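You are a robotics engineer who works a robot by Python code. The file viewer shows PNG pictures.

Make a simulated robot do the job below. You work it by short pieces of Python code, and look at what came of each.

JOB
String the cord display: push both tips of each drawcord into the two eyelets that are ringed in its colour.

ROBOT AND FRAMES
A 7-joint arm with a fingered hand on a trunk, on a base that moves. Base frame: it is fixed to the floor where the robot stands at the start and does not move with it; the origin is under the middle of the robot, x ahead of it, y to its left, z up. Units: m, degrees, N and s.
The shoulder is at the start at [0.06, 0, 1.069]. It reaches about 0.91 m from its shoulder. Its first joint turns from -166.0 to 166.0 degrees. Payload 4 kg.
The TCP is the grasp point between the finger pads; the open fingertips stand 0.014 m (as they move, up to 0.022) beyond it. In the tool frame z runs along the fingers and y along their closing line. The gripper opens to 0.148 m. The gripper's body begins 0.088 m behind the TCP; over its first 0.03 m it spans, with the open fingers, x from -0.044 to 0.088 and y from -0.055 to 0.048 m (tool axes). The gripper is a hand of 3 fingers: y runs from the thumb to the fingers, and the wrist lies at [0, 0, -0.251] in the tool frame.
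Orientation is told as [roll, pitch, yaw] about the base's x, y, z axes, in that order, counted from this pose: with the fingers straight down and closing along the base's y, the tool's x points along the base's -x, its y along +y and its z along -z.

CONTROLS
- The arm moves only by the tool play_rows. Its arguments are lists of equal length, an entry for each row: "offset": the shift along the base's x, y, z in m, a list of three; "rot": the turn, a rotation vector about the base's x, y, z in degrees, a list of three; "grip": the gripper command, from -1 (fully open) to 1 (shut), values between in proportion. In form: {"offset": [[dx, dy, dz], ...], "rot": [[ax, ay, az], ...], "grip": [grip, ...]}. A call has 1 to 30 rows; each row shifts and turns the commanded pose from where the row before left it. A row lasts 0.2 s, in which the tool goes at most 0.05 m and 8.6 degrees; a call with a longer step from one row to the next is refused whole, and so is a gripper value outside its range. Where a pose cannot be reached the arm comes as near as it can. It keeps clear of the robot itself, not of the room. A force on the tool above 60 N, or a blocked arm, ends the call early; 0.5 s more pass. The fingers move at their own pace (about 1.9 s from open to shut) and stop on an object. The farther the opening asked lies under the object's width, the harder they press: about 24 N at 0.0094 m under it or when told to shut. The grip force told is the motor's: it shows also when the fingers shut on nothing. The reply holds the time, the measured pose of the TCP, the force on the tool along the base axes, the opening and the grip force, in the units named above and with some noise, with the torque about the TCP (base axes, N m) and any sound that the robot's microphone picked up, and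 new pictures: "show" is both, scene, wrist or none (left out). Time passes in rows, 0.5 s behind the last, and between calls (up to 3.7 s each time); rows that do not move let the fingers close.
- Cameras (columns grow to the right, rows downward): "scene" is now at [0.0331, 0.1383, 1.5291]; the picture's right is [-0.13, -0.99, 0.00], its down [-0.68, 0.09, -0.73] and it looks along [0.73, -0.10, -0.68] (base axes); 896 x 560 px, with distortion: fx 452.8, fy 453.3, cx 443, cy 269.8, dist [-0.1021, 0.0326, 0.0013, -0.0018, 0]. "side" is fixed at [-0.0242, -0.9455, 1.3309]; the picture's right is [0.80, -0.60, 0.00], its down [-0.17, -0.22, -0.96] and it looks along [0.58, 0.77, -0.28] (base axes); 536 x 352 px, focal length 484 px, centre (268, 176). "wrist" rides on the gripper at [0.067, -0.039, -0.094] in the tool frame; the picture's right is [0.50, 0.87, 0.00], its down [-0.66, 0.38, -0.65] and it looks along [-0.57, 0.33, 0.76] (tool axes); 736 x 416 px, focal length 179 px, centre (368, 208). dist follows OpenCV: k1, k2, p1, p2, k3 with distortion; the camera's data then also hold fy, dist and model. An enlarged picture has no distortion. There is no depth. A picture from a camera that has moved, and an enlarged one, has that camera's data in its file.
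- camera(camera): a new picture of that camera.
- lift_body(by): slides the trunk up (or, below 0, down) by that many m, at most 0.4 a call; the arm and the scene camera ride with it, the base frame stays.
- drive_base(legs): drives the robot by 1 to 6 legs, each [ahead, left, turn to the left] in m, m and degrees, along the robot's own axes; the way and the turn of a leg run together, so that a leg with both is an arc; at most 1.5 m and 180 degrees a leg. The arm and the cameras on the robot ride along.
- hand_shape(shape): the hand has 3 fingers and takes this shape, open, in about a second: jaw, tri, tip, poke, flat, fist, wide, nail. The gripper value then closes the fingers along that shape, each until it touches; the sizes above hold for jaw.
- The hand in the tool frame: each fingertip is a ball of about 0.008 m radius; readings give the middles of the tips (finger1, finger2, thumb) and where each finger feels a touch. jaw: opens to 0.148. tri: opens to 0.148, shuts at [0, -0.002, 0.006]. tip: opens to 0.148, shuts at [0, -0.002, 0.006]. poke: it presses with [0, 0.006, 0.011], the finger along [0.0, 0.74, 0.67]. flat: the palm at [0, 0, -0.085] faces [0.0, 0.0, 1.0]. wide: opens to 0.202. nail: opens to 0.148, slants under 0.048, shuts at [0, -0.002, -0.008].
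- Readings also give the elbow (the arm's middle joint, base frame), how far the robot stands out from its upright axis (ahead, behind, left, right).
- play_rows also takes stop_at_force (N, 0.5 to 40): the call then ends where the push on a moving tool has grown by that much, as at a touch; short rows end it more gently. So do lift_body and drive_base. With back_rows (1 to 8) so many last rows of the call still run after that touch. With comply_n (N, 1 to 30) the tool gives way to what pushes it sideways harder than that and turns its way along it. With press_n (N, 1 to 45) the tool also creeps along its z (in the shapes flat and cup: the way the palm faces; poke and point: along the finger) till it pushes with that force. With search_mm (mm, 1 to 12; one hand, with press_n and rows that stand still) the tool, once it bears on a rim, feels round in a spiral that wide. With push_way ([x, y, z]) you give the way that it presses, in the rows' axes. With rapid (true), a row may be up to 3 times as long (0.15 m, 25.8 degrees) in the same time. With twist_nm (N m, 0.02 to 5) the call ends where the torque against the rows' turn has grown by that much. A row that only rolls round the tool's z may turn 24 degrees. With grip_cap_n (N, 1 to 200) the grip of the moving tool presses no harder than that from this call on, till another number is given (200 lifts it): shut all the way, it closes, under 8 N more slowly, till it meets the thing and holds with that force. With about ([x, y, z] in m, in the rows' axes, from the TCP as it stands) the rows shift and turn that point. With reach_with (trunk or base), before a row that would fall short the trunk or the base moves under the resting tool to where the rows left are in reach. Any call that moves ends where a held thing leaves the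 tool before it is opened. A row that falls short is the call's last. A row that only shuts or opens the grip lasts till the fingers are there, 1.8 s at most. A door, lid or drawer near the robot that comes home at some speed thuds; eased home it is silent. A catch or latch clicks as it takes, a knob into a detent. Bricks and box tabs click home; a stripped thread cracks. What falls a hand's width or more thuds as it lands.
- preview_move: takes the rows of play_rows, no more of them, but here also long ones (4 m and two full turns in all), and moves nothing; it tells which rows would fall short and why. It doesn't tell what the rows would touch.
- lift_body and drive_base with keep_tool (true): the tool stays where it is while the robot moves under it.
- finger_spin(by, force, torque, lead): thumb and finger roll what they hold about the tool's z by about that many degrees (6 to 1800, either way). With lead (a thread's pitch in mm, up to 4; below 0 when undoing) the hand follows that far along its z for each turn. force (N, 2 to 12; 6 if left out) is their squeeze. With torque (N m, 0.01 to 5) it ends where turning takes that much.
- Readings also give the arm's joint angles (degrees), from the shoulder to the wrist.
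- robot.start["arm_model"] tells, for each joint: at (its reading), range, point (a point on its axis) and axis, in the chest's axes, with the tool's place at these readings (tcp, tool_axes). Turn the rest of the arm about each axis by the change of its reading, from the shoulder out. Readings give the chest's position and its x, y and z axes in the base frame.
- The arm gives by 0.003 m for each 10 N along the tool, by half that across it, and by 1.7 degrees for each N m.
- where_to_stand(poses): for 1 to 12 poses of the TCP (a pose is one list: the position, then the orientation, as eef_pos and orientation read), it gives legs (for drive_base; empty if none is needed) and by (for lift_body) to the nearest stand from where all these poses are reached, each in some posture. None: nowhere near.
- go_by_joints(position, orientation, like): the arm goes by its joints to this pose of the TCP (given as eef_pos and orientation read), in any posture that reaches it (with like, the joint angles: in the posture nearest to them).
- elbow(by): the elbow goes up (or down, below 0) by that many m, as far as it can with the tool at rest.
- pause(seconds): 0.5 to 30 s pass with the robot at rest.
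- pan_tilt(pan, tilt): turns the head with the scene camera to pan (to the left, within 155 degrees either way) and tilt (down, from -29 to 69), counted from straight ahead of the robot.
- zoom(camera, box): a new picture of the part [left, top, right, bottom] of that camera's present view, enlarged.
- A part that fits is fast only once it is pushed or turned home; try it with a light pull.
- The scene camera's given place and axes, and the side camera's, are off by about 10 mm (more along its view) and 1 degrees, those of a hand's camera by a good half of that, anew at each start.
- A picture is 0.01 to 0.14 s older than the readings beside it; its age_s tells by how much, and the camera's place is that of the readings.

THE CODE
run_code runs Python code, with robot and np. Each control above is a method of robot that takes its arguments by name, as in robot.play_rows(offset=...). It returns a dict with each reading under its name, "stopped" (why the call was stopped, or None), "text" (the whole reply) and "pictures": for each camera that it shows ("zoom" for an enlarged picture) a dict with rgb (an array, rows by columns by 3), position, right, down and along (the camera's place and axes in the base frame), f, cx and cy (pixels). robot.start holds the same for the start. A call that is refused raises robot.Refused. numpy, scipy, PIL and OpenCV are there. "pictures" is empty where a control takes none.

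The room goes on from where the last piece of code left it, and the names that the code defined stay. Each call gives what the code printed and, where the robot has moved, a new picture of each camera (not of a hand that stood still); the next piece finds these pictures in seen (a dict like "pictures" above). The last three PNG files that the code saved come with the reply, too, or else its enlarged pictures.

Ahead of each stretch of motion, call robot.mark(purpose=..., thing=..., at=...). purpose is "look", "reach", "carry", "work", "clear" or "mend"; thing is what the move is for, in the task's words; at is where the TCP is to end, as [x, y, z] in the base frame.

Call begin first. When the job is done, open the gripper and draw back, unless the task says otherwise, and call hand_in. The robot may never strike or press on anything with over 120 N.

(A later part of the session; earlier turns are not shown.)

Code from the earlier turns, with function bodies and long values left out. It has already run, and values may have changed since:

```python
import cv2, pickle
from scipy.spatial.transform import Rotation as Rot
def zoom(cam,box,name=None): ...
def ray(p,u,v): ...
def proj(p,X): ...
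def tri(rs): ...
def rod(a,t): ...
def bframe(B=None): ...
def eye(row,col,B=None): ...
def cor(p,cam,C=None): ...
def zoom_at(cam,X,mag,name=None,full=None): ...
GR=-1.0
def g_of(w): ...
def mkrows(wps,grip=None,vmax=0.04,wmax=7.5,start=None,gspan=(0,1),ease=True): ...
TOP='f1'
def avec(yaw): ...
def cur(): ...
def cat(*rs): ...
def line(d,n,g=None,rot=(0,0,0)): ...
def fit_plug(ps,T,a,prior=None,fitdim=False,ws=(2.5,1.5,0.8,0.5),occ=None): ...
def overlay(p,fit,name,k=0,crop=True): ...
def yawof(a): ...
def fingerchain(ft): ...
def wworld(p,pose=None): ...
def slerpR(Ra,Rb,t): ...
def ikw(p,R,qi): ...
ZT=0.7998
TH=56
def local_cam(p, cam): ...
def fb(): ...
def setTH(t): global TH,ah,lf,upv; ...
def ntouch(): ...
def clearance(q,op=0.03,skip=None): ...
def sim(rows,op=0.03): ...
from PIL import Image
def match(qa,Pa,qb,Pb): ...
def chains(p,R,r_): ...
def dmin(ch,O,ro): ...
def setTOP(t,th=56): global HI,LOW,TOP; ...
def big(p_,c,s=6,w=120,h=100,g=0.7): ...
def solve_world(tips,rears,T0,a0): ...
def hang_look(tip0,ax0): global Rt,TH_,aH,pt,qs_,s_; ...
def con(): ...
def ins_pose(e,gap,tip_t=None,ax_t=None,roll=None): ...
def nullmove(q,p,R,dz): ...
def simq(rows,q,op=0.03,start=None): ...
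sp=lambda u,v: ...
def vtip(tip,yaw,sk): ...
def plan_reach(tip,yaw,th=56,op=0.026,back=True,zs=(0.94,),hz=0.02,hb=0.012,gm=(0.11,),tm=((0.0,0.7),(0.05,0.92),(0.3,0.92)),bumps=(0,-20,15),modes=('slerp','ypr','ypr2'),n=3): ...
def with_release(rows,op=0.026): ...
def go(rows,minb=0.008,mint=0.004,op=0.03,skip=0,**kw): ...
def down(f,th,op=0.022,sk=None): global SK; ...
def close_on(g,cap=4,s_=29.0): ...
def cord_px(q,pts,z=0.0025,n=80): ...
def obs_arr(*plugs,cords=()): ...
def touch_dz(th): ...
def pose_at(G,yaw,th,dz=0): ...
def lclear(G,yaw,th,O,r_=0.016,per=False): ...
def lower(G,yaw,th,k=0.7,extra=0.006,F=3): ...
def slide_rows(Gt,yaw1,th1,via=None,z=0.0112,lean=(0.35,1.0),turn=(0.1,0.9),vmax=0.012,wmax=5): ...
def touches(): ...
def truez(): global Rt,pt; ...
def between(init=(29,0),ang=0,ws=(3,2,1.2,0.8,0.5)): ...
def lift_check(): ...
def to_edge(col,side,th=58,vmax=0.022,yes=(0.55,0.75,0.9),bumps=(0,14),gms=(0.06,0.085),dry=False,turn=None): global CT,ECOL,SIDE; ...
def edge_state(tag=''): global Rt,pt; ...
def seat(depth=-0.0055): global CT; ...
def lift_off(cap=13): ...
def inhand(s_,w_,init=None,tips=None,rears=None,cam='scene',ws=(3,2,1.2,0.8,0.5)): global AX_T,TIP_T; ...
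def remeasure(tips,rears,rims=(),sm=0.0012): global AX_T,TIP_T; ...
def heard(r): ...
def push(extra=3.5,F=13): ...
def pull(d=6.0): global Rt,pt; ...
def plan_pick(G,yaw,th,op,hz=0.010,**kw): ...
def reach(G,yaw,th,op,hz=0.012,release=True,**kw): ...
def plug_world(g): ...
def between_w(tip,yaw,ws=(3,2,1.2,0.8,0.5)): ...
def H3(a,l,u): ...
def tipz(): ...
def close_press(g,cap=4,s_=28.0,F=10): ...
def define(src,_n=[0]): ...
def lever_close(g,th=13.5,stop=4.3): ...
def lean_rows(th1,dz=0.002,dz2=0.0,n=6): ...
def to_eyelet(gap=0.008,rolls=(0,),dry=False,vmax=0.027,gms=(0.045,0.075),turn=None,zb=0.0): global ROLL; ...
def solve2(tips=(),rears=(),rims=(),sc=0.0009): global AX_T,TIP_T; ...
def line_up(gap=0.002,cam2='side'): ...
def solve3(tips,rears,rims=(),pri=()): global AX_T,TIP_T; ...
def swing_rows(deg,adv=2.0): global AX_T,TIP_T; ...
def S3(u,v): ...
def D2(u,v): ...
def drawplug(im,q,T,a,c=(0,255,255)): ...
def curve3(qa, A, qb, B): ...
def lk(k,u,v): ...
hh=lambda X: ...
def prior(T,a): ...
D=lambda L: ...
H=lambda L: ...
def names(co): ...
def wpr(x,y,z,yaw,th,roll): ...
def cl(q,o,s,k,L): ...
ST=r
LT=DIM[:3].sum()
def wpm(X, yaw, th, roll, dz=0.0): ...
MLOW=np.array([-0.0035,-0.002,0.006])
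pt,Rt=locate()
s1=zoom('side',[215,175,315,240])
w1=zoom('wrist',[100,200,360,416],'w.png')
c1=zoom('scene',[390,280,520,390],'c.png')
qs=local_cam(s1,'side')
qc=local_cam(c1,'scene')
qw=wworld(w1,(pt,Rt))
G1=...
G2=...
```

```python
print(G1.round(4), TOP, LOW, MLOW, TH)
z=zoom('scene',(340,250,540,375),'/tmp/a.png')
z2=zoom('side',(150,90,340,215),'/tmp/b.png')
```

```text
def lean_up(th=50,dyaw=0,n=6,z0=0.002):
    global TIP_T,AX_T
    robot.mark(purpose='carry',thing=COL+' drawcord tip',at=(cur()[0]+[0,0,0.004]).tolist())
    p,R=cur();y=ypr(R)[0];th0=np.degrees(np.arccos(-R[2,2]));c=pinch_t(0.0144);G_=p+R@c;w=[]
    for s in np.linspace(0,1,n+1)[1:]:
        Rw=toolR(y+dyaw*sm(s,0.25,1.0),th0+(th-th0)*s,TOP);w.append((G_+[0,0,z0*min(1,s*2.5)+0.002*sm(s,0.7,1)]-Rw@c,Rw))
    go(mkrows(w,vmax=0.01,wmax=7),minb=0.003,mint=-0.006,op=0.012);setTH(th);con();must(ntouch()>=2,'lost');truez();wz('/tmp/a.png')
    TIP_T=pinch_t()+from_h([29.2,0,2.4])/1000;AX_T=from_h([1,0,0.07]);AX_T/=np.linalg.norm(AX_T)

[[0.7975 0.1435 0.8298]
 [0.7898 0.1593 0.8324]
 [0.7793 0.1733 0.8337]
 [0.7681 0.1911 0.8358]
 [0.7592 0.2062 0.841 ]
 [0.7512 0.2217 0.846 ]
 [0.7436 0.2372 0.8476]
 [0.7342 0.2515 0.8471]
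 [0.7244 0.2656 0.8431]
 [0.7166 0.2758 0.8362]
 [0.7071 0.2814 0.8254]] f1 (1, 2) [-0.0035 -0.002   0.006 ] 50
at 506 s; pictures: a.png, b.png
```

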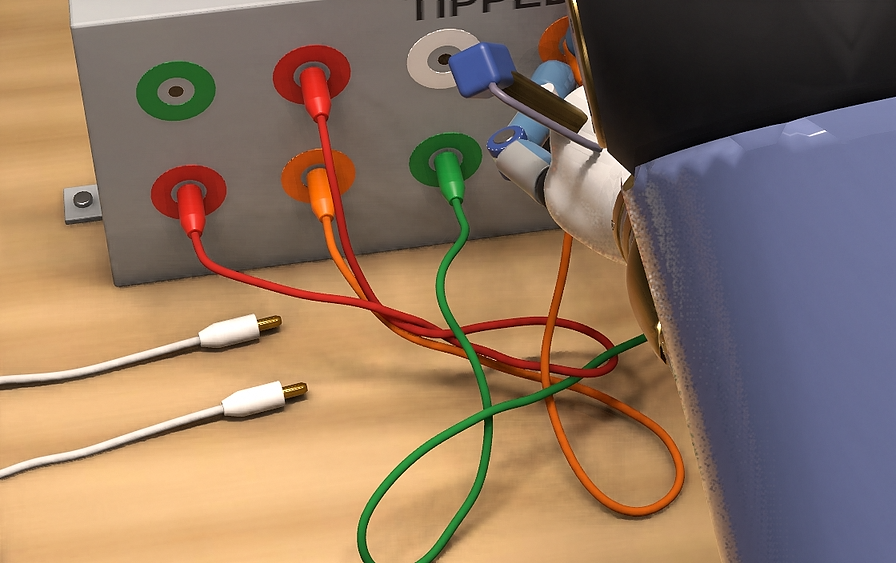

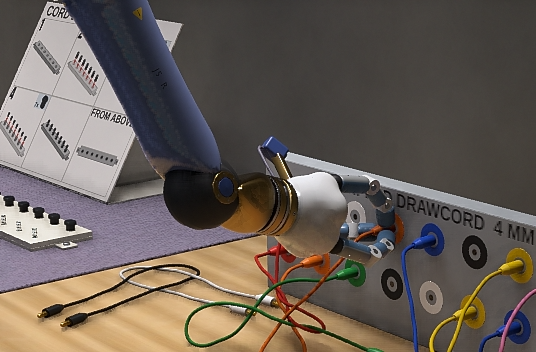

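```python
zs=zoom_at('scene',np.array([0.755,0.22,0.83]),6,'/tmp/a.png')
zd=zoom_at('side',np.array([0.765,0.21,0.83]),4)
Image.fromarray(zd['rgb']).resize((1072,704),Image.BICUBIC).save('/tmp/b.png')
qs=cor(zs,'scene');qd=cor(zd,'side')
print(proj(qs,G1).round(0).tolist());print((proj(qd,G1)*2).round(0).tolist())
```

```text
[[650.0, 162.0], [609.0, 178.0], [574.0, 203.0], [527.0, 229.0], [487.0, 244.0], [444.0, 258.0], [399.0, 278.0], [358.0, 306.0], [318.0, 343.0], [289.0, 379.0], [275.0, 426.0]]
[[709.0, 386.0], [668.0, 372.0], [623.0, 365.0], [572.0, 353.0], [530.0, 334.0], [489.0, 315.0], [450.0, 305.0], [410.0, 301.0], [369.0, 307.0], [338.0, 321.0], [310.0, 348.0]]
at 506 s; pictures: a.png, b.png
```

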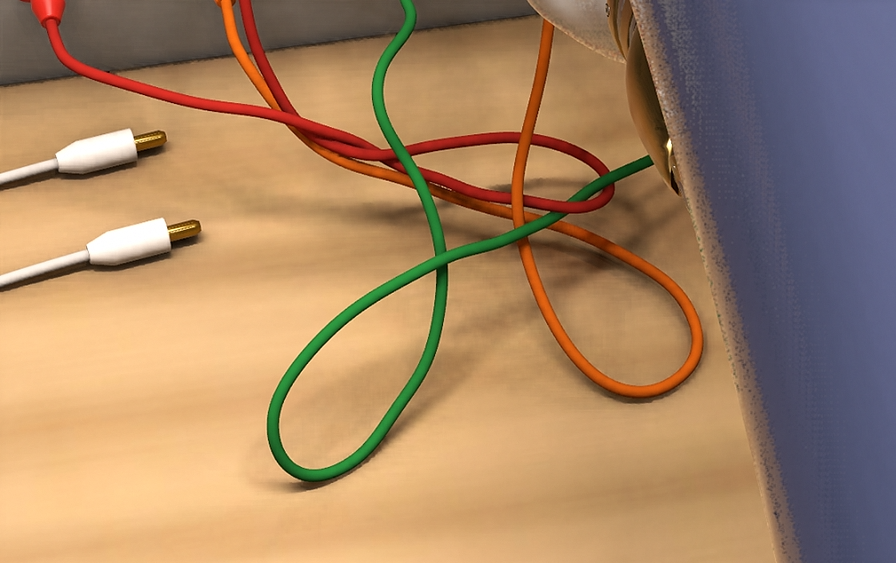

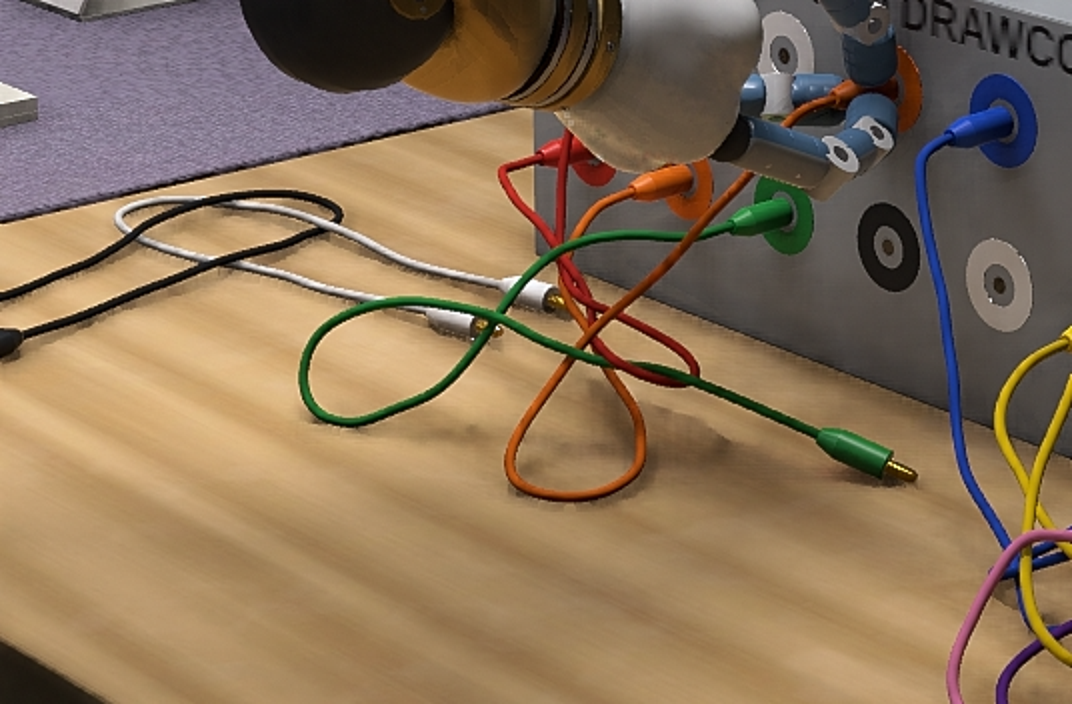

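```python
Hh=lambda L:[(u/2-0.25,v/2-0.25) for u,v in L]
zs2=zoom_at('scene',np.array([0.755,0.22,0.83]),6)
A=[(407,15),(380,80),(390,130),(410,165),(432,210),(442,260),(437,330),(415,385),(380,435),(340,470),(310,476)]
B=Hh([(735,228),(680,236),(610,235),(570,247),(535,272),(505,305),(480,340),(450,378),(410,405),(360,421),(330,418)])
G2=curve3(qs,A,local_cam(zd,'side'),B)
q=np.array(ST['joint angles'])
for yaw in(-58,-45):
  for th in(30,36,42,50):
    for roll in(0,-15,-30):
        p_,R_=wpm([0.819,0.119,ZT+0.011],yaw,th,roll)
        qq=q.copy()
        for s in np.linspace(0,1,8)[1:]:
            qq,ok=ikw(cur()[0]*(1-s)+p_*s,slerpR(cur()[1],R_,s),qq)
        print(yaw,th,roll,ok,np.round(clearance(qq,0.014),3),qq.round())
Image.fromarray(zs['rgb'][::4,::4]).save('/tmp/a.png')
```

```text
(407, 15) [0.8485 0.222  0.8596] h 59.8 e 0.1
   (380, 80) [0.8173 0.235  0.8619] h 62.1 e 0.0
   (390, 130) [0.7958 0.2341 0.8603] h 60.5 e 0.1
   (410, 165) [0.7818 0.2291 0.8579] h 58.1 e 0.1
   (432, 210) [0.7663 0.2236 0.8528] h 53.0 e 0.1
   (442, 260) [0.7529 0.222  0.8428] h 43.0 e 0.1
   (437, 330) [0.738  0.2254 0.8256] h 25.8 e 0.1
   (415, 385) [0.726  0.2341 0.8137] h 13.9 e 0.0
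   (380, 435) [0.7136 0.2471 0.8056] h 5.8 e 0.0
   (340, 470) [0.7036 0.2612 0.803 ] h 3.2 e 0.0
   (310, 476) [0.707  0.2705 0.7987] h -1.1 e 1.4
-58 30 0 True [ 0.002 -0.001] [-44.  70. -61.  89.  48.  37.  97.]
-58 30 -15 True [ 0.032 -0.004] [-33.  54. -40. 102.  46.  10.  92.]
-58 30 -30 True [ 0.047 -0.008] [ -9.  45. -10. 113.  24. -17. 106.]
-58 36 0 True [ 0.008 -0.001] [-50.  79. -70.  91.  58.  38.  94.]
-58 36 -15 True [ 0.037 -0.004] [-42.  60. -50. 104.  63.  10.  83.]
-58 36 -30 True [ 0.056 -0.01 ] [-14.  46. -13. 113.  36. -23.  99.]
-58 42 0 True [ 0.014 -0.001] [-55.  88. -77.  93.  65.  39.  95.]
-58 42 -15 True [ 0.042 -0.005] [-52.  71. -60. 104.  78.  14.  79.]
-58 42 -30 True [ 0.059 -0.011] [-18.  49. -14. 113.  47. -29.  92.]
-58 50 0 True [ 0.021 -0.002] [-32.  58. -25.  94. 122. -33.   9.]
-58 50 -15 True [ 0.048 -0.007] [-34.  56. -28. 104.  93. -24.  49.]
-58 50 -30 True [ 0.056 -0.013] [-20.  52. -12. 111.  58. -38.  86.]
-45 30 0 True [ 0.015 -0.001] [-36.  58. -45.  95.  33.  22.  90.]
-45 30 -15 True [ 0.04  -0.004] [-16.  46. -20. 106.  18.  -0.  97.]
-45 30 -30 True [ 0.049 -0.008] [  3.  44.  -2. 114.  -4. -19. 114.]
-45 36 0 True [ 0.023 -0.001] [-43.  63. -52.  99.  45.  18.  84.]
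-45 36 -15 True [ 0.047 -0.004] [-23.  48. -25. 109.  30.  -7.  90.]
-45 36 -30 True [ 0.059 -0.01 ] [ -4.  45.  -7. 116.   8. -26. 108.]
-45 42 0 True [ 0.031 -0.001] [-50.  70. -59. 101.  61.  16.  76.]
-45 42 -15 True [ 0.055 -0.005] [-27.  50. -27. 110.  41. -14.  83.]
-45 42 -30 True [ 0.066 -0.011] [ -9.  47.  -9. 117.  19. -32. 102.]
-45 50 0 True [ 0.041 -0.002] [-42.  60. -40. 104. 106. -13.  23.]
-45 50 -15 True [ 0.06  -0.007] [-28.  52. -24. 112.  52. -25.  76.]
-45 50 -30 True [ 0.065 -0.013] [-13.  50. -10. 118.  31. -41.  97.]
at 506 s; pictures: a.png
```

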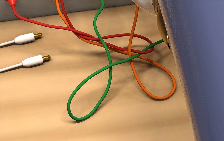

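```python
qdl=local_cam(zd,'side')
print('orange');OR3=curve3(qs,[(545,30),(540,80),(527,140),(518,190),(521,235),(535,290),(560,345),(590,380)],qdl,Hh([(752,178),(720,205),(690,238),(655,275),(620,305),(590,335),(560,370),(530,410),(512,455),(518,485)]))
print('red far');RF=curve3(qs,[(410,150),(460,140),(520,137),(570,150),(600,175)],qdl,Hh([(570,280),(590,295),(630,318),(670,340),(692,360),(695,376)]))
print('red near');RN=curve3(qs,[(608,195),(595,206),(560,207),(520,202),(470,190),(430,175)],qdl,Hh([(695,376),(680,383),(650,378),(615,360),(595,340),(578,305),(565,270)]))
def dens(P,n=60):
    t=np.linspace(0,len(P)-1,n);return np.stack([np.interp(t,np.arange(len(P)),P[:,k]) for k in range(3)],1)
ORf=dens(np.vstack([eye('U',3)-bframe()[0]*0.03,OR3]));RL=dens(np.vstack([RF,RN]))
def handpts(p,R,op):
    r_=0.008+op/2;ft=[r_*np.array(u)+[0,0,0.006] for u in([0.866,0.5,0],[-0.866,0.5,0],[0,-1,0])]
    L=[(p+R@x,0.009) for ch in fingerchain(ft) for x in ch]+[(p+R@np.array([0,0,z]),r) for z,r in((-0.125,0.048),(-0.15,0.036),(-0.2,0.04))]
    return np.array([x for x,_ in L]),np.array([r for _,r in L])
def cdist(p,R,op,C):
    X,r=handpts(p,R,op);return (np.linalg.norm(X[:,None]-C[None],axis=2)-r[:,None]-0.002).min()
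for yaw in(-65,-58,-50):
  for th in(25,30,36,42):
    for roll in(-10,-18,-25):
        p_,R_=wpm([0.8195,0.119,ZT+0.012],yaw,th,roll)
        qq=q.copy()
        for s in np.linspace(0,1,8)[1:]:
            qq,ok=ikw(cur()[0]*(1-s)+p_*s,slerpR(cur()[1],R_,s),qq)
        print(yaw,th,roll,ok,np.round(clearance(qq,0.012),3),'or %.3f red %.3f'%(cdist(p_,R_,0.012,ORf),cdist(p_,R_,0.012,RL)),qq.round())
```

```text
orange
   (545, 30) [0.8184 0.1786 0.8782] h 78.4 e 0.0
   (540, 80) [0.8063 0.1818 0.8668] h 67.0 e 0.0
   (527, 140) [0.792  0.1881 0.8533] h 53.5 e 0.1
   (518, 190) [0.7801 0.1926 0.8421] h 42.3 e 0.0
   (521, 235) [0.7685 0.1931 0.8328] h 33.0 e 0.1
   (535, 290) [0.7532 0.1904 0.8222] h 22.4 e 0.0
   (560, 345) [0.7384 0.1839 0.8104] h 10.6 e 0.1
   (590, 380) [0.7304 0.1747 0.8008] h 1.0 e 0.0
red far
   (410, 150) [0.8019 0.2265 0.8422] h 42.4 e 0.0
   (460, 140) [0.8113 0.2079 0.8342] h 34.4 e 0.0
   (520, 137) [0.8128 0.1866 0.8312] h 31.4 e 0.0
   (570, 150) [0.7945 0.1725 0.8433] h 43.5 e 0.0
   (600, 175) [0.7663 0.1681 0.8624] h 62.6 e 0.0
red near
   (608, 195) [0.7536 0.168  0.8673] h 67.5 e 0.0
   (595, 206) [0.7749 0.167  0.8364] h 36.6 e 0.0
   (560, 207) [0.7707 0.1799 0.8431] h 43.3 e 0.3
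   (520, 202) [0.779  0.1919 0.8379] h 38.1 e 0.5
   (470, 190) [0.7896 0.2074 0.8331] h 33.3 e 0.0
   (430, 175) [0.8171 0.2175 0.8102] h 10.4 e 0.0
-65 25 -10 True [ 0.013 -0.001] or -0.007 red 0.013 [-38.  61. -51.  94.  47.  29. 100.]
-65 25 -18 True [ 0.028 -0.003] or -0.000 red 0.013 [-30.  52. -38. 101.  45.  13.  98.]
-65 25 -25 True [ 0.032 -0.004] or 0.004 red 0.009 [-18.  46. -22. 107.  37.  -2. 101.]
-65 30 -10 True [ 0.017 -0.002] or -0.008 red 0.006 [-45.  69. -61.  95.  58.  31.  97.]
-65 30 -18 True [ 0.034 -0.003] or -0.005 red 0.006 [-39.  59. -48. 102.  59.  14.  92.]
-65 30 -25 True [ 0.041 -0.005] or 0.000 red 0.002 [-25.  49. -28. 107.  50.  -5.  93.]
-65 36 -10 True [ 0.021 -0.002] or -0.004 red -0.002 [-52.  79. -70.  96.  67.  34.  98.]
-65 36 -18 True [ 0.038 -0.003] or -0.009 red -0.002 [-50.  70. -61. 102.  75.  20.  88.]
-65 36 -25 True [ 0.05  -0.006] or -0.005 red -0.006 [-31.  52. -31. 107.  69.  -9.  80.]
-65 42 -10 True [ 0.025 -0.002] or 0.001 red -0.004 [-26.  53. -21.  96. 123. -28.  15.]
-65 42 -18 True [ 0.041 -0.005] or -0.005 red -0.007 [-31.  54. -28. 102. 109. -19.  37.]
-65 42 -25 True [ 0.051 -0.008] or -0.008 red -0.012 [-29.  52. -25. 107.  80. -20.  69.]
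-58 25 -10 True [ 0.016 -0.001] or -0.004 red 0.018 [-31.  55. -41.  96.  37.  21.  98.]
-58 25 -18 True [ 0.031 -0.003] or 0.002 red 0.015 [-20.  47. -26. 103.  30.   7. 100.]
-58 25 -25 True [ 0.034 -0.004] or 0.007 red 0.013 [ -9.  44. -13. 108.  21.  -5. 106.]
-58 30 -10 True [ 0.021 -0.002] or -0.008 red 0.011 [-39.  60. -49.  98.  48.  20.  93.]
-58 30 -18 True [ 0.037 -0.003] or -0.002 red 0.007 [-28.  50. -33. 105.  43.   4.  93.]
-58 30 -25 True [ 0.043 -0.005] or 0.003 red 0.005 [-16.  46. -18. 109.  32.  -9.  99.]
-58 36 -10 True [ 0.027 -0.002] or -0.008 red 0.003 [-48.  69. -61. 100.  64.  22.  87.]
-58 36 -18 True [ 0.043 -0.003] or -0.007 red -0.002 [-36.  55. -41. 106.  60.   1.  83.]
-58 36 -25 True [ 0.053 -0.006] or -0.002 red -0.004 [-22.  48. -22. 110.  45. -14.  91.]
-58 42 -10 True [ 0.032 -0.002] or -0.003 red -0.004 [-56.  81. -71. 100.  76.  27.  86.]
-58 42 -18 True [ 0.048 -0.005] or -0.008 red -0.009 [-41.  58. -43. 106.  88.  -4.  60.]
-58 42 -25 True [ 0.055 -0.008] or -0.006 red -0.011 [-25.  50. -21. 110.  57. -21.  83.]
-50 25 -10 True [ 0.021 -0.001] or -0.002 red 0.015 [-22.  49. -29.  99.  24.  15.  97.]
-50 25 -18 True [ 0.036 -0.003] or 0.004 red 0.015 [-10.  45. -15. 104.  14.   3. 103.]
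-50 25 -25 True [ 0.037 -0.004] or 0.009 red 0.016 [  0.  43.  -4. 109.   4.  -7. 110.]
-50 30 -10 True [ 0.027 -0.002] or -0.005 red 0.011 [-30.  52. -36. 101.  34.  11.  92.]
-50 30 -18 True [ 0.042 -0.003] or 0.001 red 0.010 [-17.  46. -21. 107.  25.  -2.  97.]
-50 30 -25 True [ 0.046 -0.005] or 0.006 red 0.011 [ -7.  44. -10. 111.  14. -12. 105.]
-50 36 -10 True [ 0.034 -0.002] or -0.009 red 0.002 [-38.  56. -43. 103.  48.   7.  85.]
-50 36 -18 True [ 0.048 -0.003] or -0.003 red 0.001 [-24.  48. -26. 109.  37.  -8.  90.]
-50 36 -25 True [ 0.056 -0.006] or 0.003 red 0.001 [-14.  45. -15. 113.  26. -18.  98.]
-50 42 -10 True [ 0.04  -0.002] or -0.008 red -0.006 [-44.  61. -49. 105.  65.   4.  74.]
-50 42 -18 True [ 0.055 -0.005] or -0.006 red -0.008 [-28.  50. -27. 110.  49. -15.  82.]
-50 42 -25 True [ 0.061 -0.008] or -0.001 red -0.007 [-18.  48. -16. 114.  36. -25.  92.]
at 506 s; pictures: none, as the robot has not moved
```

```python
Xg=np.array([0.8195,0.119,ZT+0.014]);YW,THp,RLp=-54,36,-24
ur=rod(avec(YW),np.radians(-RLp))@np.array([0,0,1.]);print(ur)
W=[wpr(0.832,0.150,0.958,-8,62,-6),wpr(0.808,0.115,0.925,-35,50,-18),wpm(Xg+ur*0.05,YW,THp+2,RLp),wpm(Xg+ur*0.026,YW,THp,RLp)]
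rows=leave(W,op=0.014,op0=0.024,back=(-25,0,6),first=(3,0,0,0.0135),minb=-0.006,dry=True)
o,Q=sim(rows,0.02);print(Q.round().astype(int));print(o.round(3).T)
p_,R_=cur()
for o_,w_2 in zip(rows['offset'],rows['rot']):
    p_=p_+o_;R_=Rot.from_rotvec(w_2,degrees=True).as_matrix()@R_;print(p_.round(3),'%.3f %.3f'%(cdist(p_,R_,0.02,ORf),cdist(p_,R_,0.02,RL)))
```

```text
[-0.3291 -0.2391  0.9135]
  rows 11 board -0.000 table 0.018 ik True q6 13 margin 23 step 12 [-20.  42. -21. 114.  37. -13.  92.]
[[-10  43 -17 116 -12 -51  85]
 [-10  43 -17 116 -12 -51  85]
 [-11  41 -17 121 -12 -54  84]
 [-15  33 -19 124  -6 -42  82]
 [-20  29 -22 124   3 -32  78]
 [-21  28 -23 124  10 -28  79]
 [-23  29 -25 124  17 -25  81]
 [-25  30 -26 122  24 -21  82]
 [-26  33 -28 121  31 -18  84]
 [-25  36 -27 119  35 -15  88]
 [-22  40 -24 116  38 -13  91]
 [-20  42 -21 114  37 -13  92]]
[[0.001 0.025 0.041 0.051 0.052 0.05  0.044 0.043 0.05  0.064 0.064]
 [0.099 0.104 0.13  0.143 0.137 0.126 0.113 0.096 0.067 0.034 0.019]
 [1.    1.    1.    1.    1.    1.    1.    1.    1.    1.    1.   ]]
[0.877 0.162 0.927] 0.008 0.053
[0.853 0.161 0.931] 0.006 0.059
[0.837 0.155 0.956] 0.027 0.088
[0.828 0.146 0.968] 0.040 0.098
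[0.82  0.135 0.963] 0.042 0.093
[0.814 0.124 0.953] 0.044 0.087
[0.809 0.114 0.94 ] 0.044 0.079
[0.805 0.11  0.923] 0.038 0.068
[0.801 0.107 0.894] 0.030 0.052
[0.801 0.106 0.86 ] 0.018 0.033
[0.808 0.111 0.844] 0.006 0.024
at 506 s; pictures: none, as the robot has not moved
```

```python
leave(W,op=0.014,op0=0.024,back=(-25,0,6),first=(3,0,0,0.0135),minb=-0.006)
E=('U',0);setTH(THp)
w_=zoom('wrist',[245,120,515,273]);d_=zoom_at('side',np.array([0.825,0.11,0.815]),6)
Image.fromarray((255*(w_['rgb']/255)**0.7).astype('uint8')).save('/tmp/a.png');Image.fromarray(d_['rgb']).resize((1072,704),Image.BICUBIC).save('/tmp/b.png')
print(fb())
```

```text
rows 11 clear board -0.000 table 0.018 ik True min|q6| 13 end [-20, 42, -21, 114, 37, -13, 92]
t 508.2 tcp [0.8082, 0.1102, 0.8457] F [0.2, 0.4, -0.6] grip 0.0129 0.2 q [-21, 43, -23, 114, 37, -12, 93]
  true z of tips [48.5, 32.7, 42.6] contacts [] cmd-true [ 0.1  0.9 -0.9]
[ 0.2 -0.4 -0.6]
at 508 s; pictures: scene, wrist, side, a.png, b.png
```

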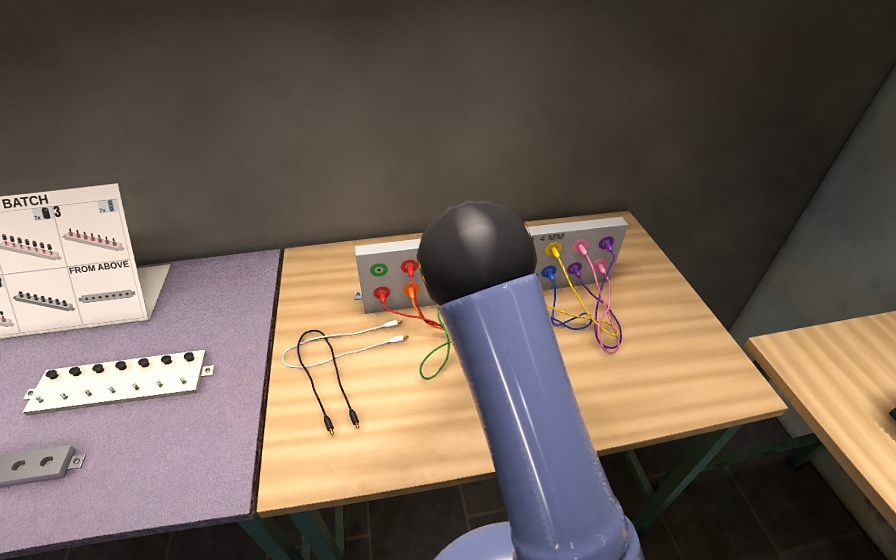

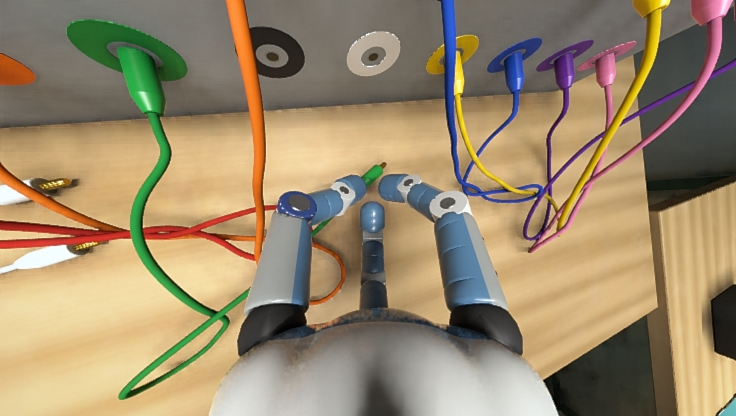

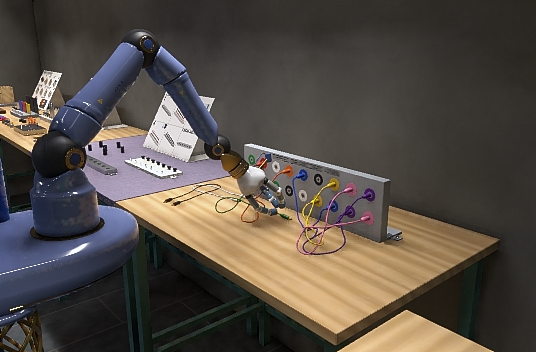

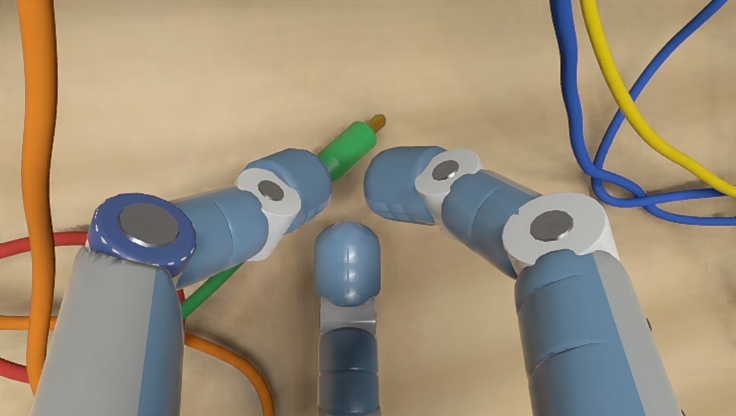

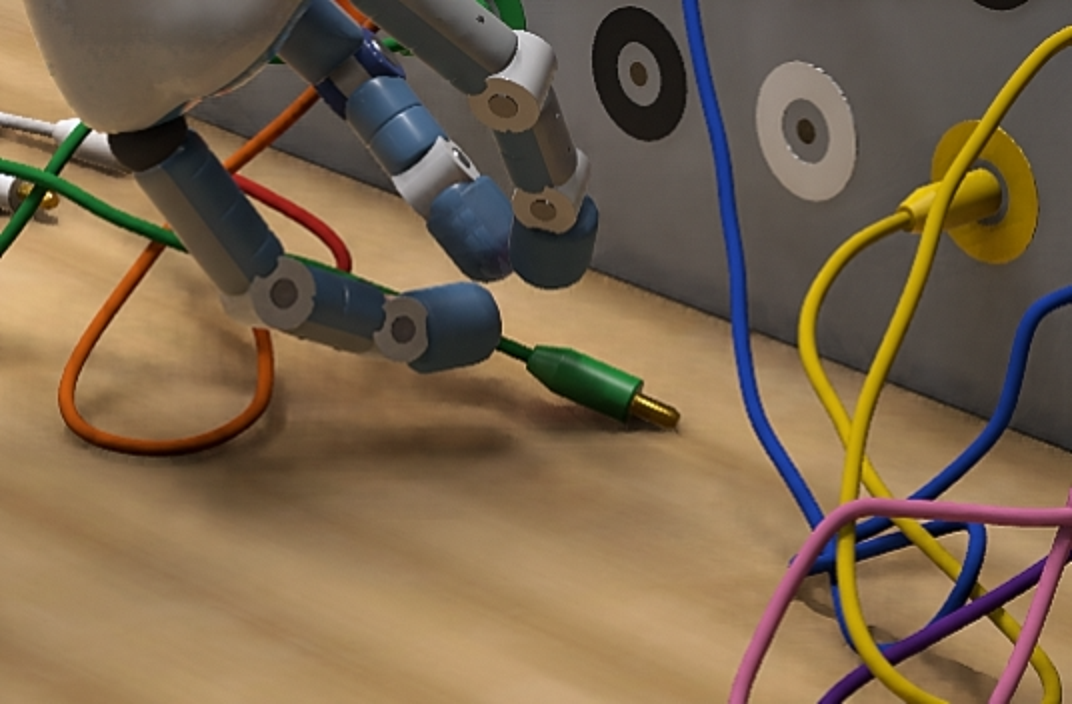

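```python
qw=wworld(w_,(pt,Rt));qd=local_cam(d_,'side')
T,e=tri([ray(qw,384,116),ray(qd,*H([(680,419)])[0])]);print(T,(T[2]-ZT)*1000,e)
Fr,e=tri([ray(qw,364,132),ray(qd,*H([(634,401)])[0])]);print(Fr,(Fr[2]-ZT)*1000,e)
a=T-np.array([0.825,0.110,ZT+0.014]);a/=np.linalg.norm(a)
f=fit_plug([qd,qw],T,a,ws=(2,1.2,0.8,0.5));Rr=f['T']-LT*f['a'];print(f['T'],f['a'],yawof(f['a']),Rr,(Rr[2]-ZT)*1000,f['n'],f['inl'])
C=curve3(qw,[(235,268),(212,287),(188,312)],qd,H([(531,356),(500,343),(390,291),(340,272),(290,256),(185,244)]))
for s in(0,0.011):print(proj(qd,Rr-f['a']*s)*2+0.5)
Image.fromarray(np.hstack([cv2.resize(overlay(q_,f,None,k),(500,400)) for k,q_ in enumerate([qd,qw])])).save('/tmp/a.png')
```

```text
[0.8445 0.0783 0.8024] 2.585805401418728 [np.float64(0.00013520317158088183), np.float64(0.000135203171581133)]
[0.8385 0.0884 0.8056] 5.7575781812104765 [np.float64(0.0004883855676490092), np.float64(0.0004883855676491058)]
[0.8439 0.0789 0.8019] [ 0.5046 -0.8183 -0.2753] -58.34103529610981 [0.8238 0.1116 0.8129] 13.126820656932603 229 122
   (235, 268) [0.7993 0.1418 0.8285] h 28.7 e 0.0
   (212, 287) [0.7951 0.1491 0.8305] h 30.7 e 0.0
   (188, 312) [0.7895 0.1565 0.8327] h 32.9 e 0.0
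[[530.8317 358.6933]]
[[490.9086 341.8517]]
at 508 s; pictures: a.png
```

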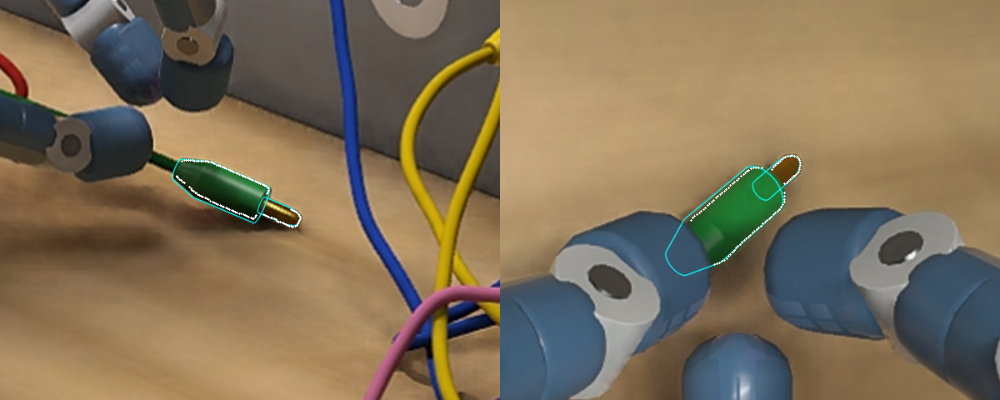

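```python
wf=wworld(seen['wrist'],(pt,Rt))
OR4=curve3(wf,[(256,110),(259,150),(258,190),(259,230)],qd,H([(345,68),(315,92),(270,130),(228,165),(190,205),(155,250),(110,310)]))
Cn=Rr+0.011*np.array([-0.55,0.77,0.33])
O2=dens(OR4)
for yaw in(-55,-52):
  for th in(28,31,34):
    for roll in(-14,-18,-22):
        u_=rod(avec(yaw),np.radians(-roll))@(np.array([0,0,1.])*np.cos(0.35)+avec(yaw)*np.sin(0.35))
        p_,R_=wpm(Cn-0.0045*u_,yaw,th,roll);qq,ok=ikw(p_,R_,np.array(ST['joint angles']))
        print(yaw,th,roll,ok,np.round(clearance(qq,0.0108),4),'or %.3f red %.3f'%(cdist(p_,R_,0.0108,O2),cdist(p_,R_,0.0108,RL)),qq.round())
Image.fromarray(zs['rgb'][::4,::4]).save('/tmp/a.png')
```

```text
(256, 110) [0.8419 0.1804 0.8744] h 74.6 e 20.4
   (259, 150) [0.8331 0.1809 0.8707] h 70.9 e 12.1
   (258, 190) [0.8208 0.1796 0.8716] h 71.8 e 2.9
   (259, 230) [0.8021 0.1833 0.8623] h 62.5 e 0.0
-55 28 -14 True [ 0.0065 -0.0014] or -0.004 red 0.012 [-29.  51. -36. 102.  43.  11.  89.]
-55 28 -18 True [ 0.0145 -0.002 ] or -0.001 red 0.011 [-22.  47. -27. 105.  38.   3.  90.]
-55 28 -22 True [ 0.0229 -0.0027] or 0.001 red 0.010 [-14.  45. -17. 108.  33.  -4.  93.]
-55 31 -14 True [ 0.0077 -0.0015] or -0.006 red 0.007 [-33.  53. -39. 103.  47.   9.  88.]
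-55 31 -18 True [ 0.0154 -0.0021] or -0.003 red 0.006 [-26.  49. -30. 106.  41.   1.  90.]
-55 31 -22 True [ 0.0235 -0.0028] or -0.001 red 0.005 [-18.  46. -21. 109.  36.  -7.  93.]
-55 34 -14 True [ 0.0099 -0.0016] or -0.008 red 0.003 [-36.  55. -42. 104.  50.   7.  88.]
-55 34 -18 True [ 0.0171 -0.0021] or -0.006 red 0.002 [-29.  50. -33. 107.  44.  -2.  90.]
-55 34 -22 True [ 0.0246 -0.0034] or -0.003 red 0.001 [-22.  47. -24. 109.  39.  -9.  93.]
-52 28 -14 True [ 0.0074 -0.0014] or -0.003 red 0.012 [-25.  49. -31. 103.  39.   8.  88.]
-52 28 -18 True [ 0.0152 -0.0021] or -0.001 red 0.012 [-18.  46. -22. 106.  34.   1.  90.]
-52 28 -22 True [ 0.0235 -0.0027] or 0.002 red 0.012 [-10.  44. -13. 108.  28.  -5.  93.]
-52 31 -14 True [ 0.0092 -0.0015] or -0.005 red 0.008 [-29.  51. -34. 104.  42.   6.  87.]
-52 31 -18 True [ 0.0166 -0.0021] or -0.002 red 0.007 [-21.  47. -25. 107.  36.  -2.  90.]
-52 31 -22 True [ 0.0245 -0.0028] or -0.000 red 0.007 [-14.  45. -16. 109.  31.  -8.  93.]
-52 34 -14 True [ 0.0119 -0.0016] or -0.007 red 0.004 [-32.  52. -37. 105.  45.   3.  87.]
-52 34 -18 True [ 0.0186 -0.0023] or -0.004 red 0.003 [-25.  48. -28. 108.  39.  -4.  90.]
-52 34 -22 True [ 0.0261 -0.0034] or -0.002 red 0.003 [-18.  46. -19. 110.  34. -11.  93.]
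at 508 s; pictures: a.png
```

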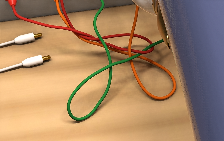

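```python
YW,THp,RLp=-53,33,-22
u_=rod(avec(YW),np.radians(-RLp))@(np.array([0,0,1.])*np.cos(0.35)+avec(YW)*np.sin(0.35));ur=rod(avec(YW),np.radians(-RLp))@np.array([0,0,1.])
off_=cur()[0]-pt;Xp=Cn-0.004*u_+off_*0.7
rows=mkrows([wpm(Xp+ur*0.016,YW,THp,RLp),wpm(Xp+ur*0.002,YW,THp,RLp)],vmax=0.008,wmax=5);print(len(rows['grip']))
rows['grip']=[GR]*(len(rows['grip'])-1)+[g_of(0.0105)]
rows=cat(rows,line(-ur*0.002,1,g_of(0.006)))
robot.mark(purpose='reach',thing='green drawcord, just behind its tip',at=wpm(Xp,YW,THp,RLp)[0].tolist())
go(rows,minb=0.004,mint=-0.005,op=0.011,grip_cap_n=5);setTH(THp);con();truez()
w_=zoom('wrist',[305,150,440,226]);d_=zoom_at('side',np.array([0.825,0.11,0.815]),6)
Image.fromarray((255*(w_['rgb']/255)**0.7).astype('uint8')).save('/tmp/a.png');Image.fromarray(d_['rgb']).resize((1072,704),Image.BICUBIC).save('/tmp/b.png')
print(fb())
```

```text
5
  rows 6 clear board 0.025 table -0.003 ik True min|q6| 9 end [-18, 46, -20, 110, 35, -10, 93]
t 509.9 tcp [0.8163, 0.1193, 0.8193] F [0.0, -0.5, 0.7] grip 0.0089 3.1 q [-19, 46, -21, 110, 36, -9, 92]
  centres [[10.3, 0.2, 9.9], [3.3, -7.4, 2.7], [2.5, 8.6, 2.6]] contacts []
  true z of tips [21.3, 11.8, 17.5] contacts [] cmd-true [-1.1  1.  -1.2]
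[-0.   0.5  0.7]
at 510 s; pictures: scene, wrist, side, a.png, b.png
```

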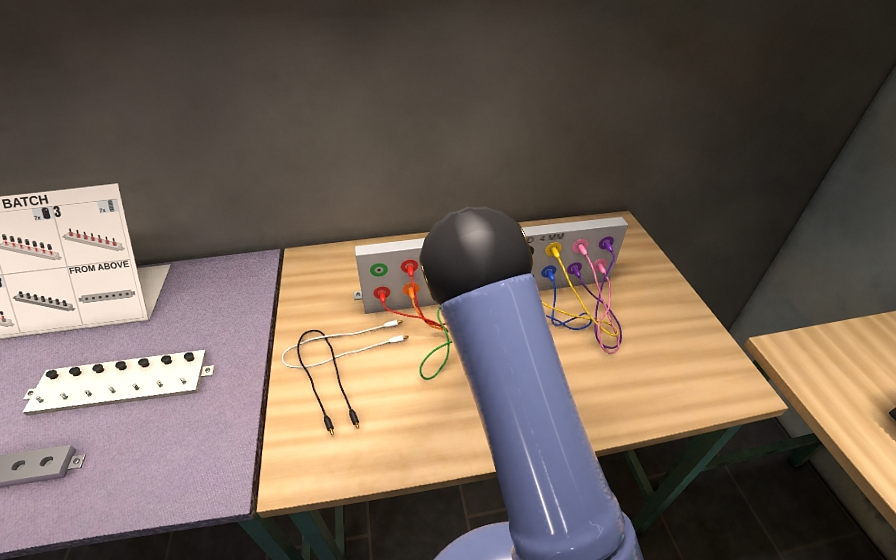

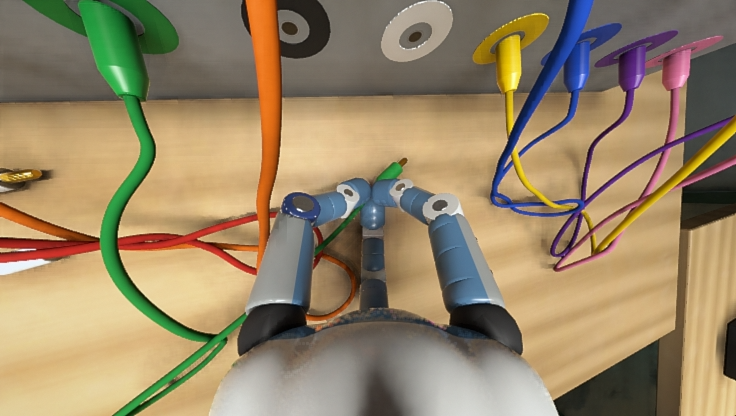

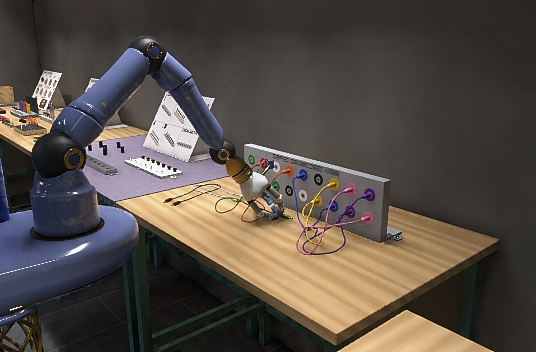

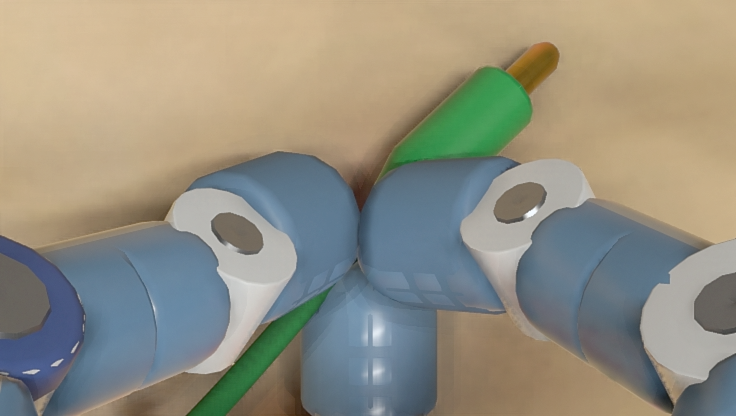

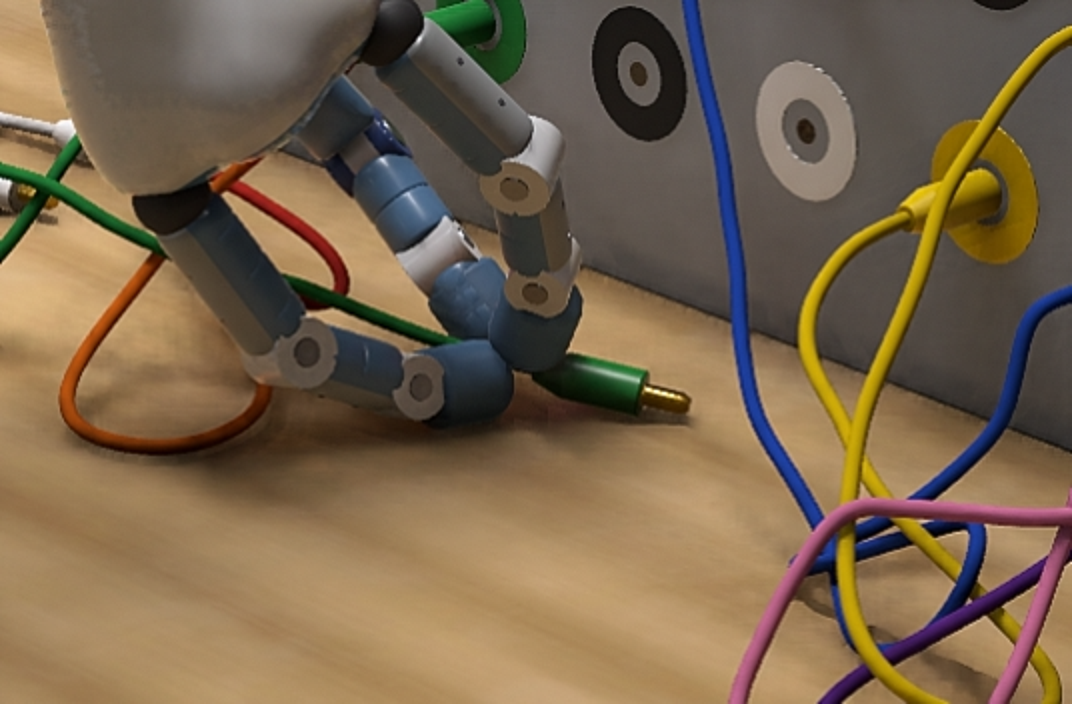

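```python
qw=wworld(w_,(pt,Rt));qd=local_cam(d_,'side')
T,e=tri([ray(qw,554,46),ray(qd,*H([(691,403)])[0])]);print(T,(T[2]-ZT)*1000,e)
f=fit_plug([qd,qw],T,np.r_[avec(-58)[:2],-0.03],ws=(2,1.2,0.8,0.5));Rr=f['T']-LT*f['a'];print(f['T'],f['a'],yawof(f['a']),Rr,(Rr[2]-ZT)*1000,f['n'],f['inl'])
C=curve3(qw,[(320,298),(290,325),(250,365),(205,410)],qd,H([(480,352),(450,340),(390,320),(340,301),(290,282)]))
print(midlow(),[ (pt+Rt@np.array(x)).round(4) for x in ST['fingertips']],ST.get('touch'))
Image.fromarray(np.hstack([cv2.resize(overlay(q_,f,None,k),(500,400)) for k,q_ in enumerate([qd,qw])])).save('/tmp/a.png')
```

```text
[0.8506 0.0814 0.8042] 4.433809024780411 [np.float64(0.00012290192154859128), np.float64(0.00012290192154864644)]
[0.8502 0.0815 0.8036] [ 0.6005 -0.7897 -0.1259] -52.75112166713501 [0.8262 0.113  0.8087] 8.854185818025883 154 119
   (320, 298) [0.815  0.1253 0.8137] h 13.9 e 0.0
   (290, 325) [0.8118 0.1304 0.8153] h 15.5 e 0.0
   (250, 365) [0.807  0.1369 0.8172] h 17.4 e 0.1
   (205, 410) [0.802  0.1438 0.8193] h 19.5 e 0.0
[0.819  0.1223 0.8145] [array([0.821 , 0.1145, 0.8211]), array([0.8133, 0.1175, 0.8116]), array([0.8248, 0.1271, 0.8173])] None
at 510 s; pictures: a.png
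```

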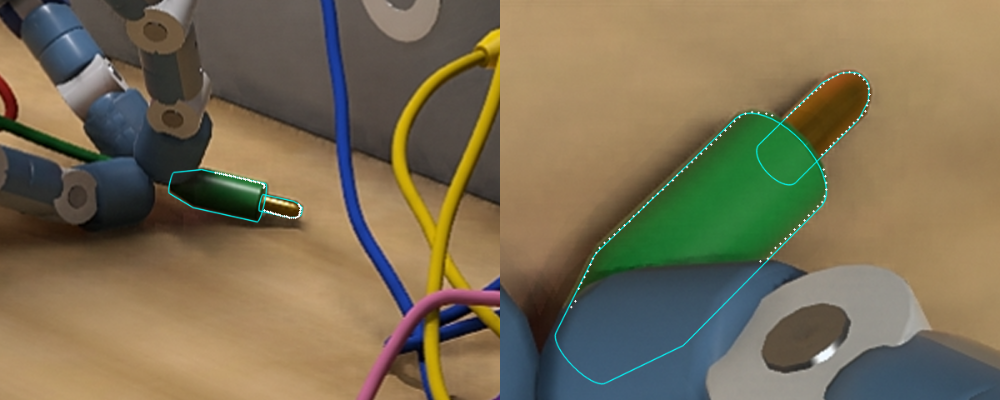

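```python
print(touches(),ntouch())
YW,THp,RLp=-51,29,-19
off_=cur()[0]-pt
X2=np.array([0.8196,0.1212,ZT+0.0108])
p_,R_=wpm(X2,YW,THp,RLp)
for op in(0.0115,0.004):
    r_=0.008+op/2;ft=[r_*np.array(u)+[0,0,0.006] for u in([0.866,0.5,0],[-0.866,0.5,0],[0,-1,0])]
    print([round(1000*((p_+R_@x)[2]-ZT),1) for x in ft],[round(1000*min((p_+R_@x)[2]-ZT for x in ch),1) for ch in fingerchain(ft)])
print('or %.4f now %.4f'%(cdist(p_,R_,0.0108,O2),cdist(pt,Rt,0.006,O2)), clearance(ikw(p_,R_,np.array(ST['joint angles']))[0],0.011))
rows=cat(line([0,0,0],1,g_of(0.0115)),mkrows([wpm(X2+off_,YW,THp,RLp)],vmax=0.003,wmax=3,ease=False));rows['grip']=[g_of(0.0115)]*len(rows['grip'])
robot.mark(purpose='reach',thing='green drawcord, just behind its tip',at=p_.tolist())
go(rows,minb=0.004,mint=-0.006,op=0.011,grip_cap_n=5);setTH(THp);con();truez()
w_=zoom('wrist',[305,150,440,226]);d_=zoom_at('side',np.array([0.825,0.11,0.815]),6)
Image.fromarray((255*(w_['rgb']/255)**0.7).astype('uint8')).save('/tmp/a.png');Image.fromarray(d_['rgb']).resize((1072,704),Image.BICUBIC).save('/tmp/b.png')
print(fb())
```

```text
[] 0
[np.float64(19.0), np.float64(5.6), np.float64(13.4)] [np.float64(19.0), np.float64(5.6), np.float64(13.4)]
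[np.float64(17.2), np.float64(7.5), np.float64(13.2)] [np.float64(17.2), np.float64(7.5), np.float64(13.2)]
or 0.0007 now -0.0010 (np.float64(0.01558588259750499), np.float64(-0.004248493859907554))
  rows 3 clear board 0.015 table -0.005 ik True min|q6| 2 end [-15, 46, -19, 107, 32, -2, 90]
t 511.1 tcp [0.8154, 0.1194, 0.8172] F [0.8, -0.5, 2.9] grip 0.0115 0.1 q [-16, 46, -20, 107, 32, -2, 90]
  centres [[18.7, -0.4, 10.0], [2.1, -9.7, 3.2], [0.7, 11.8, 0.2]] contacts [[22.5, 0.9, 1.1], [-1.4, -12.7, -4.3]]
  true z of tips [18.9, 9.6, 13.5] contacts [10.9, 1.4] cmd-true [-0.6  0.9 -1.7]
[0.8 0.5 2.9]
at 511 s; pictures: scene, wrist, side, a.png, b.png
```

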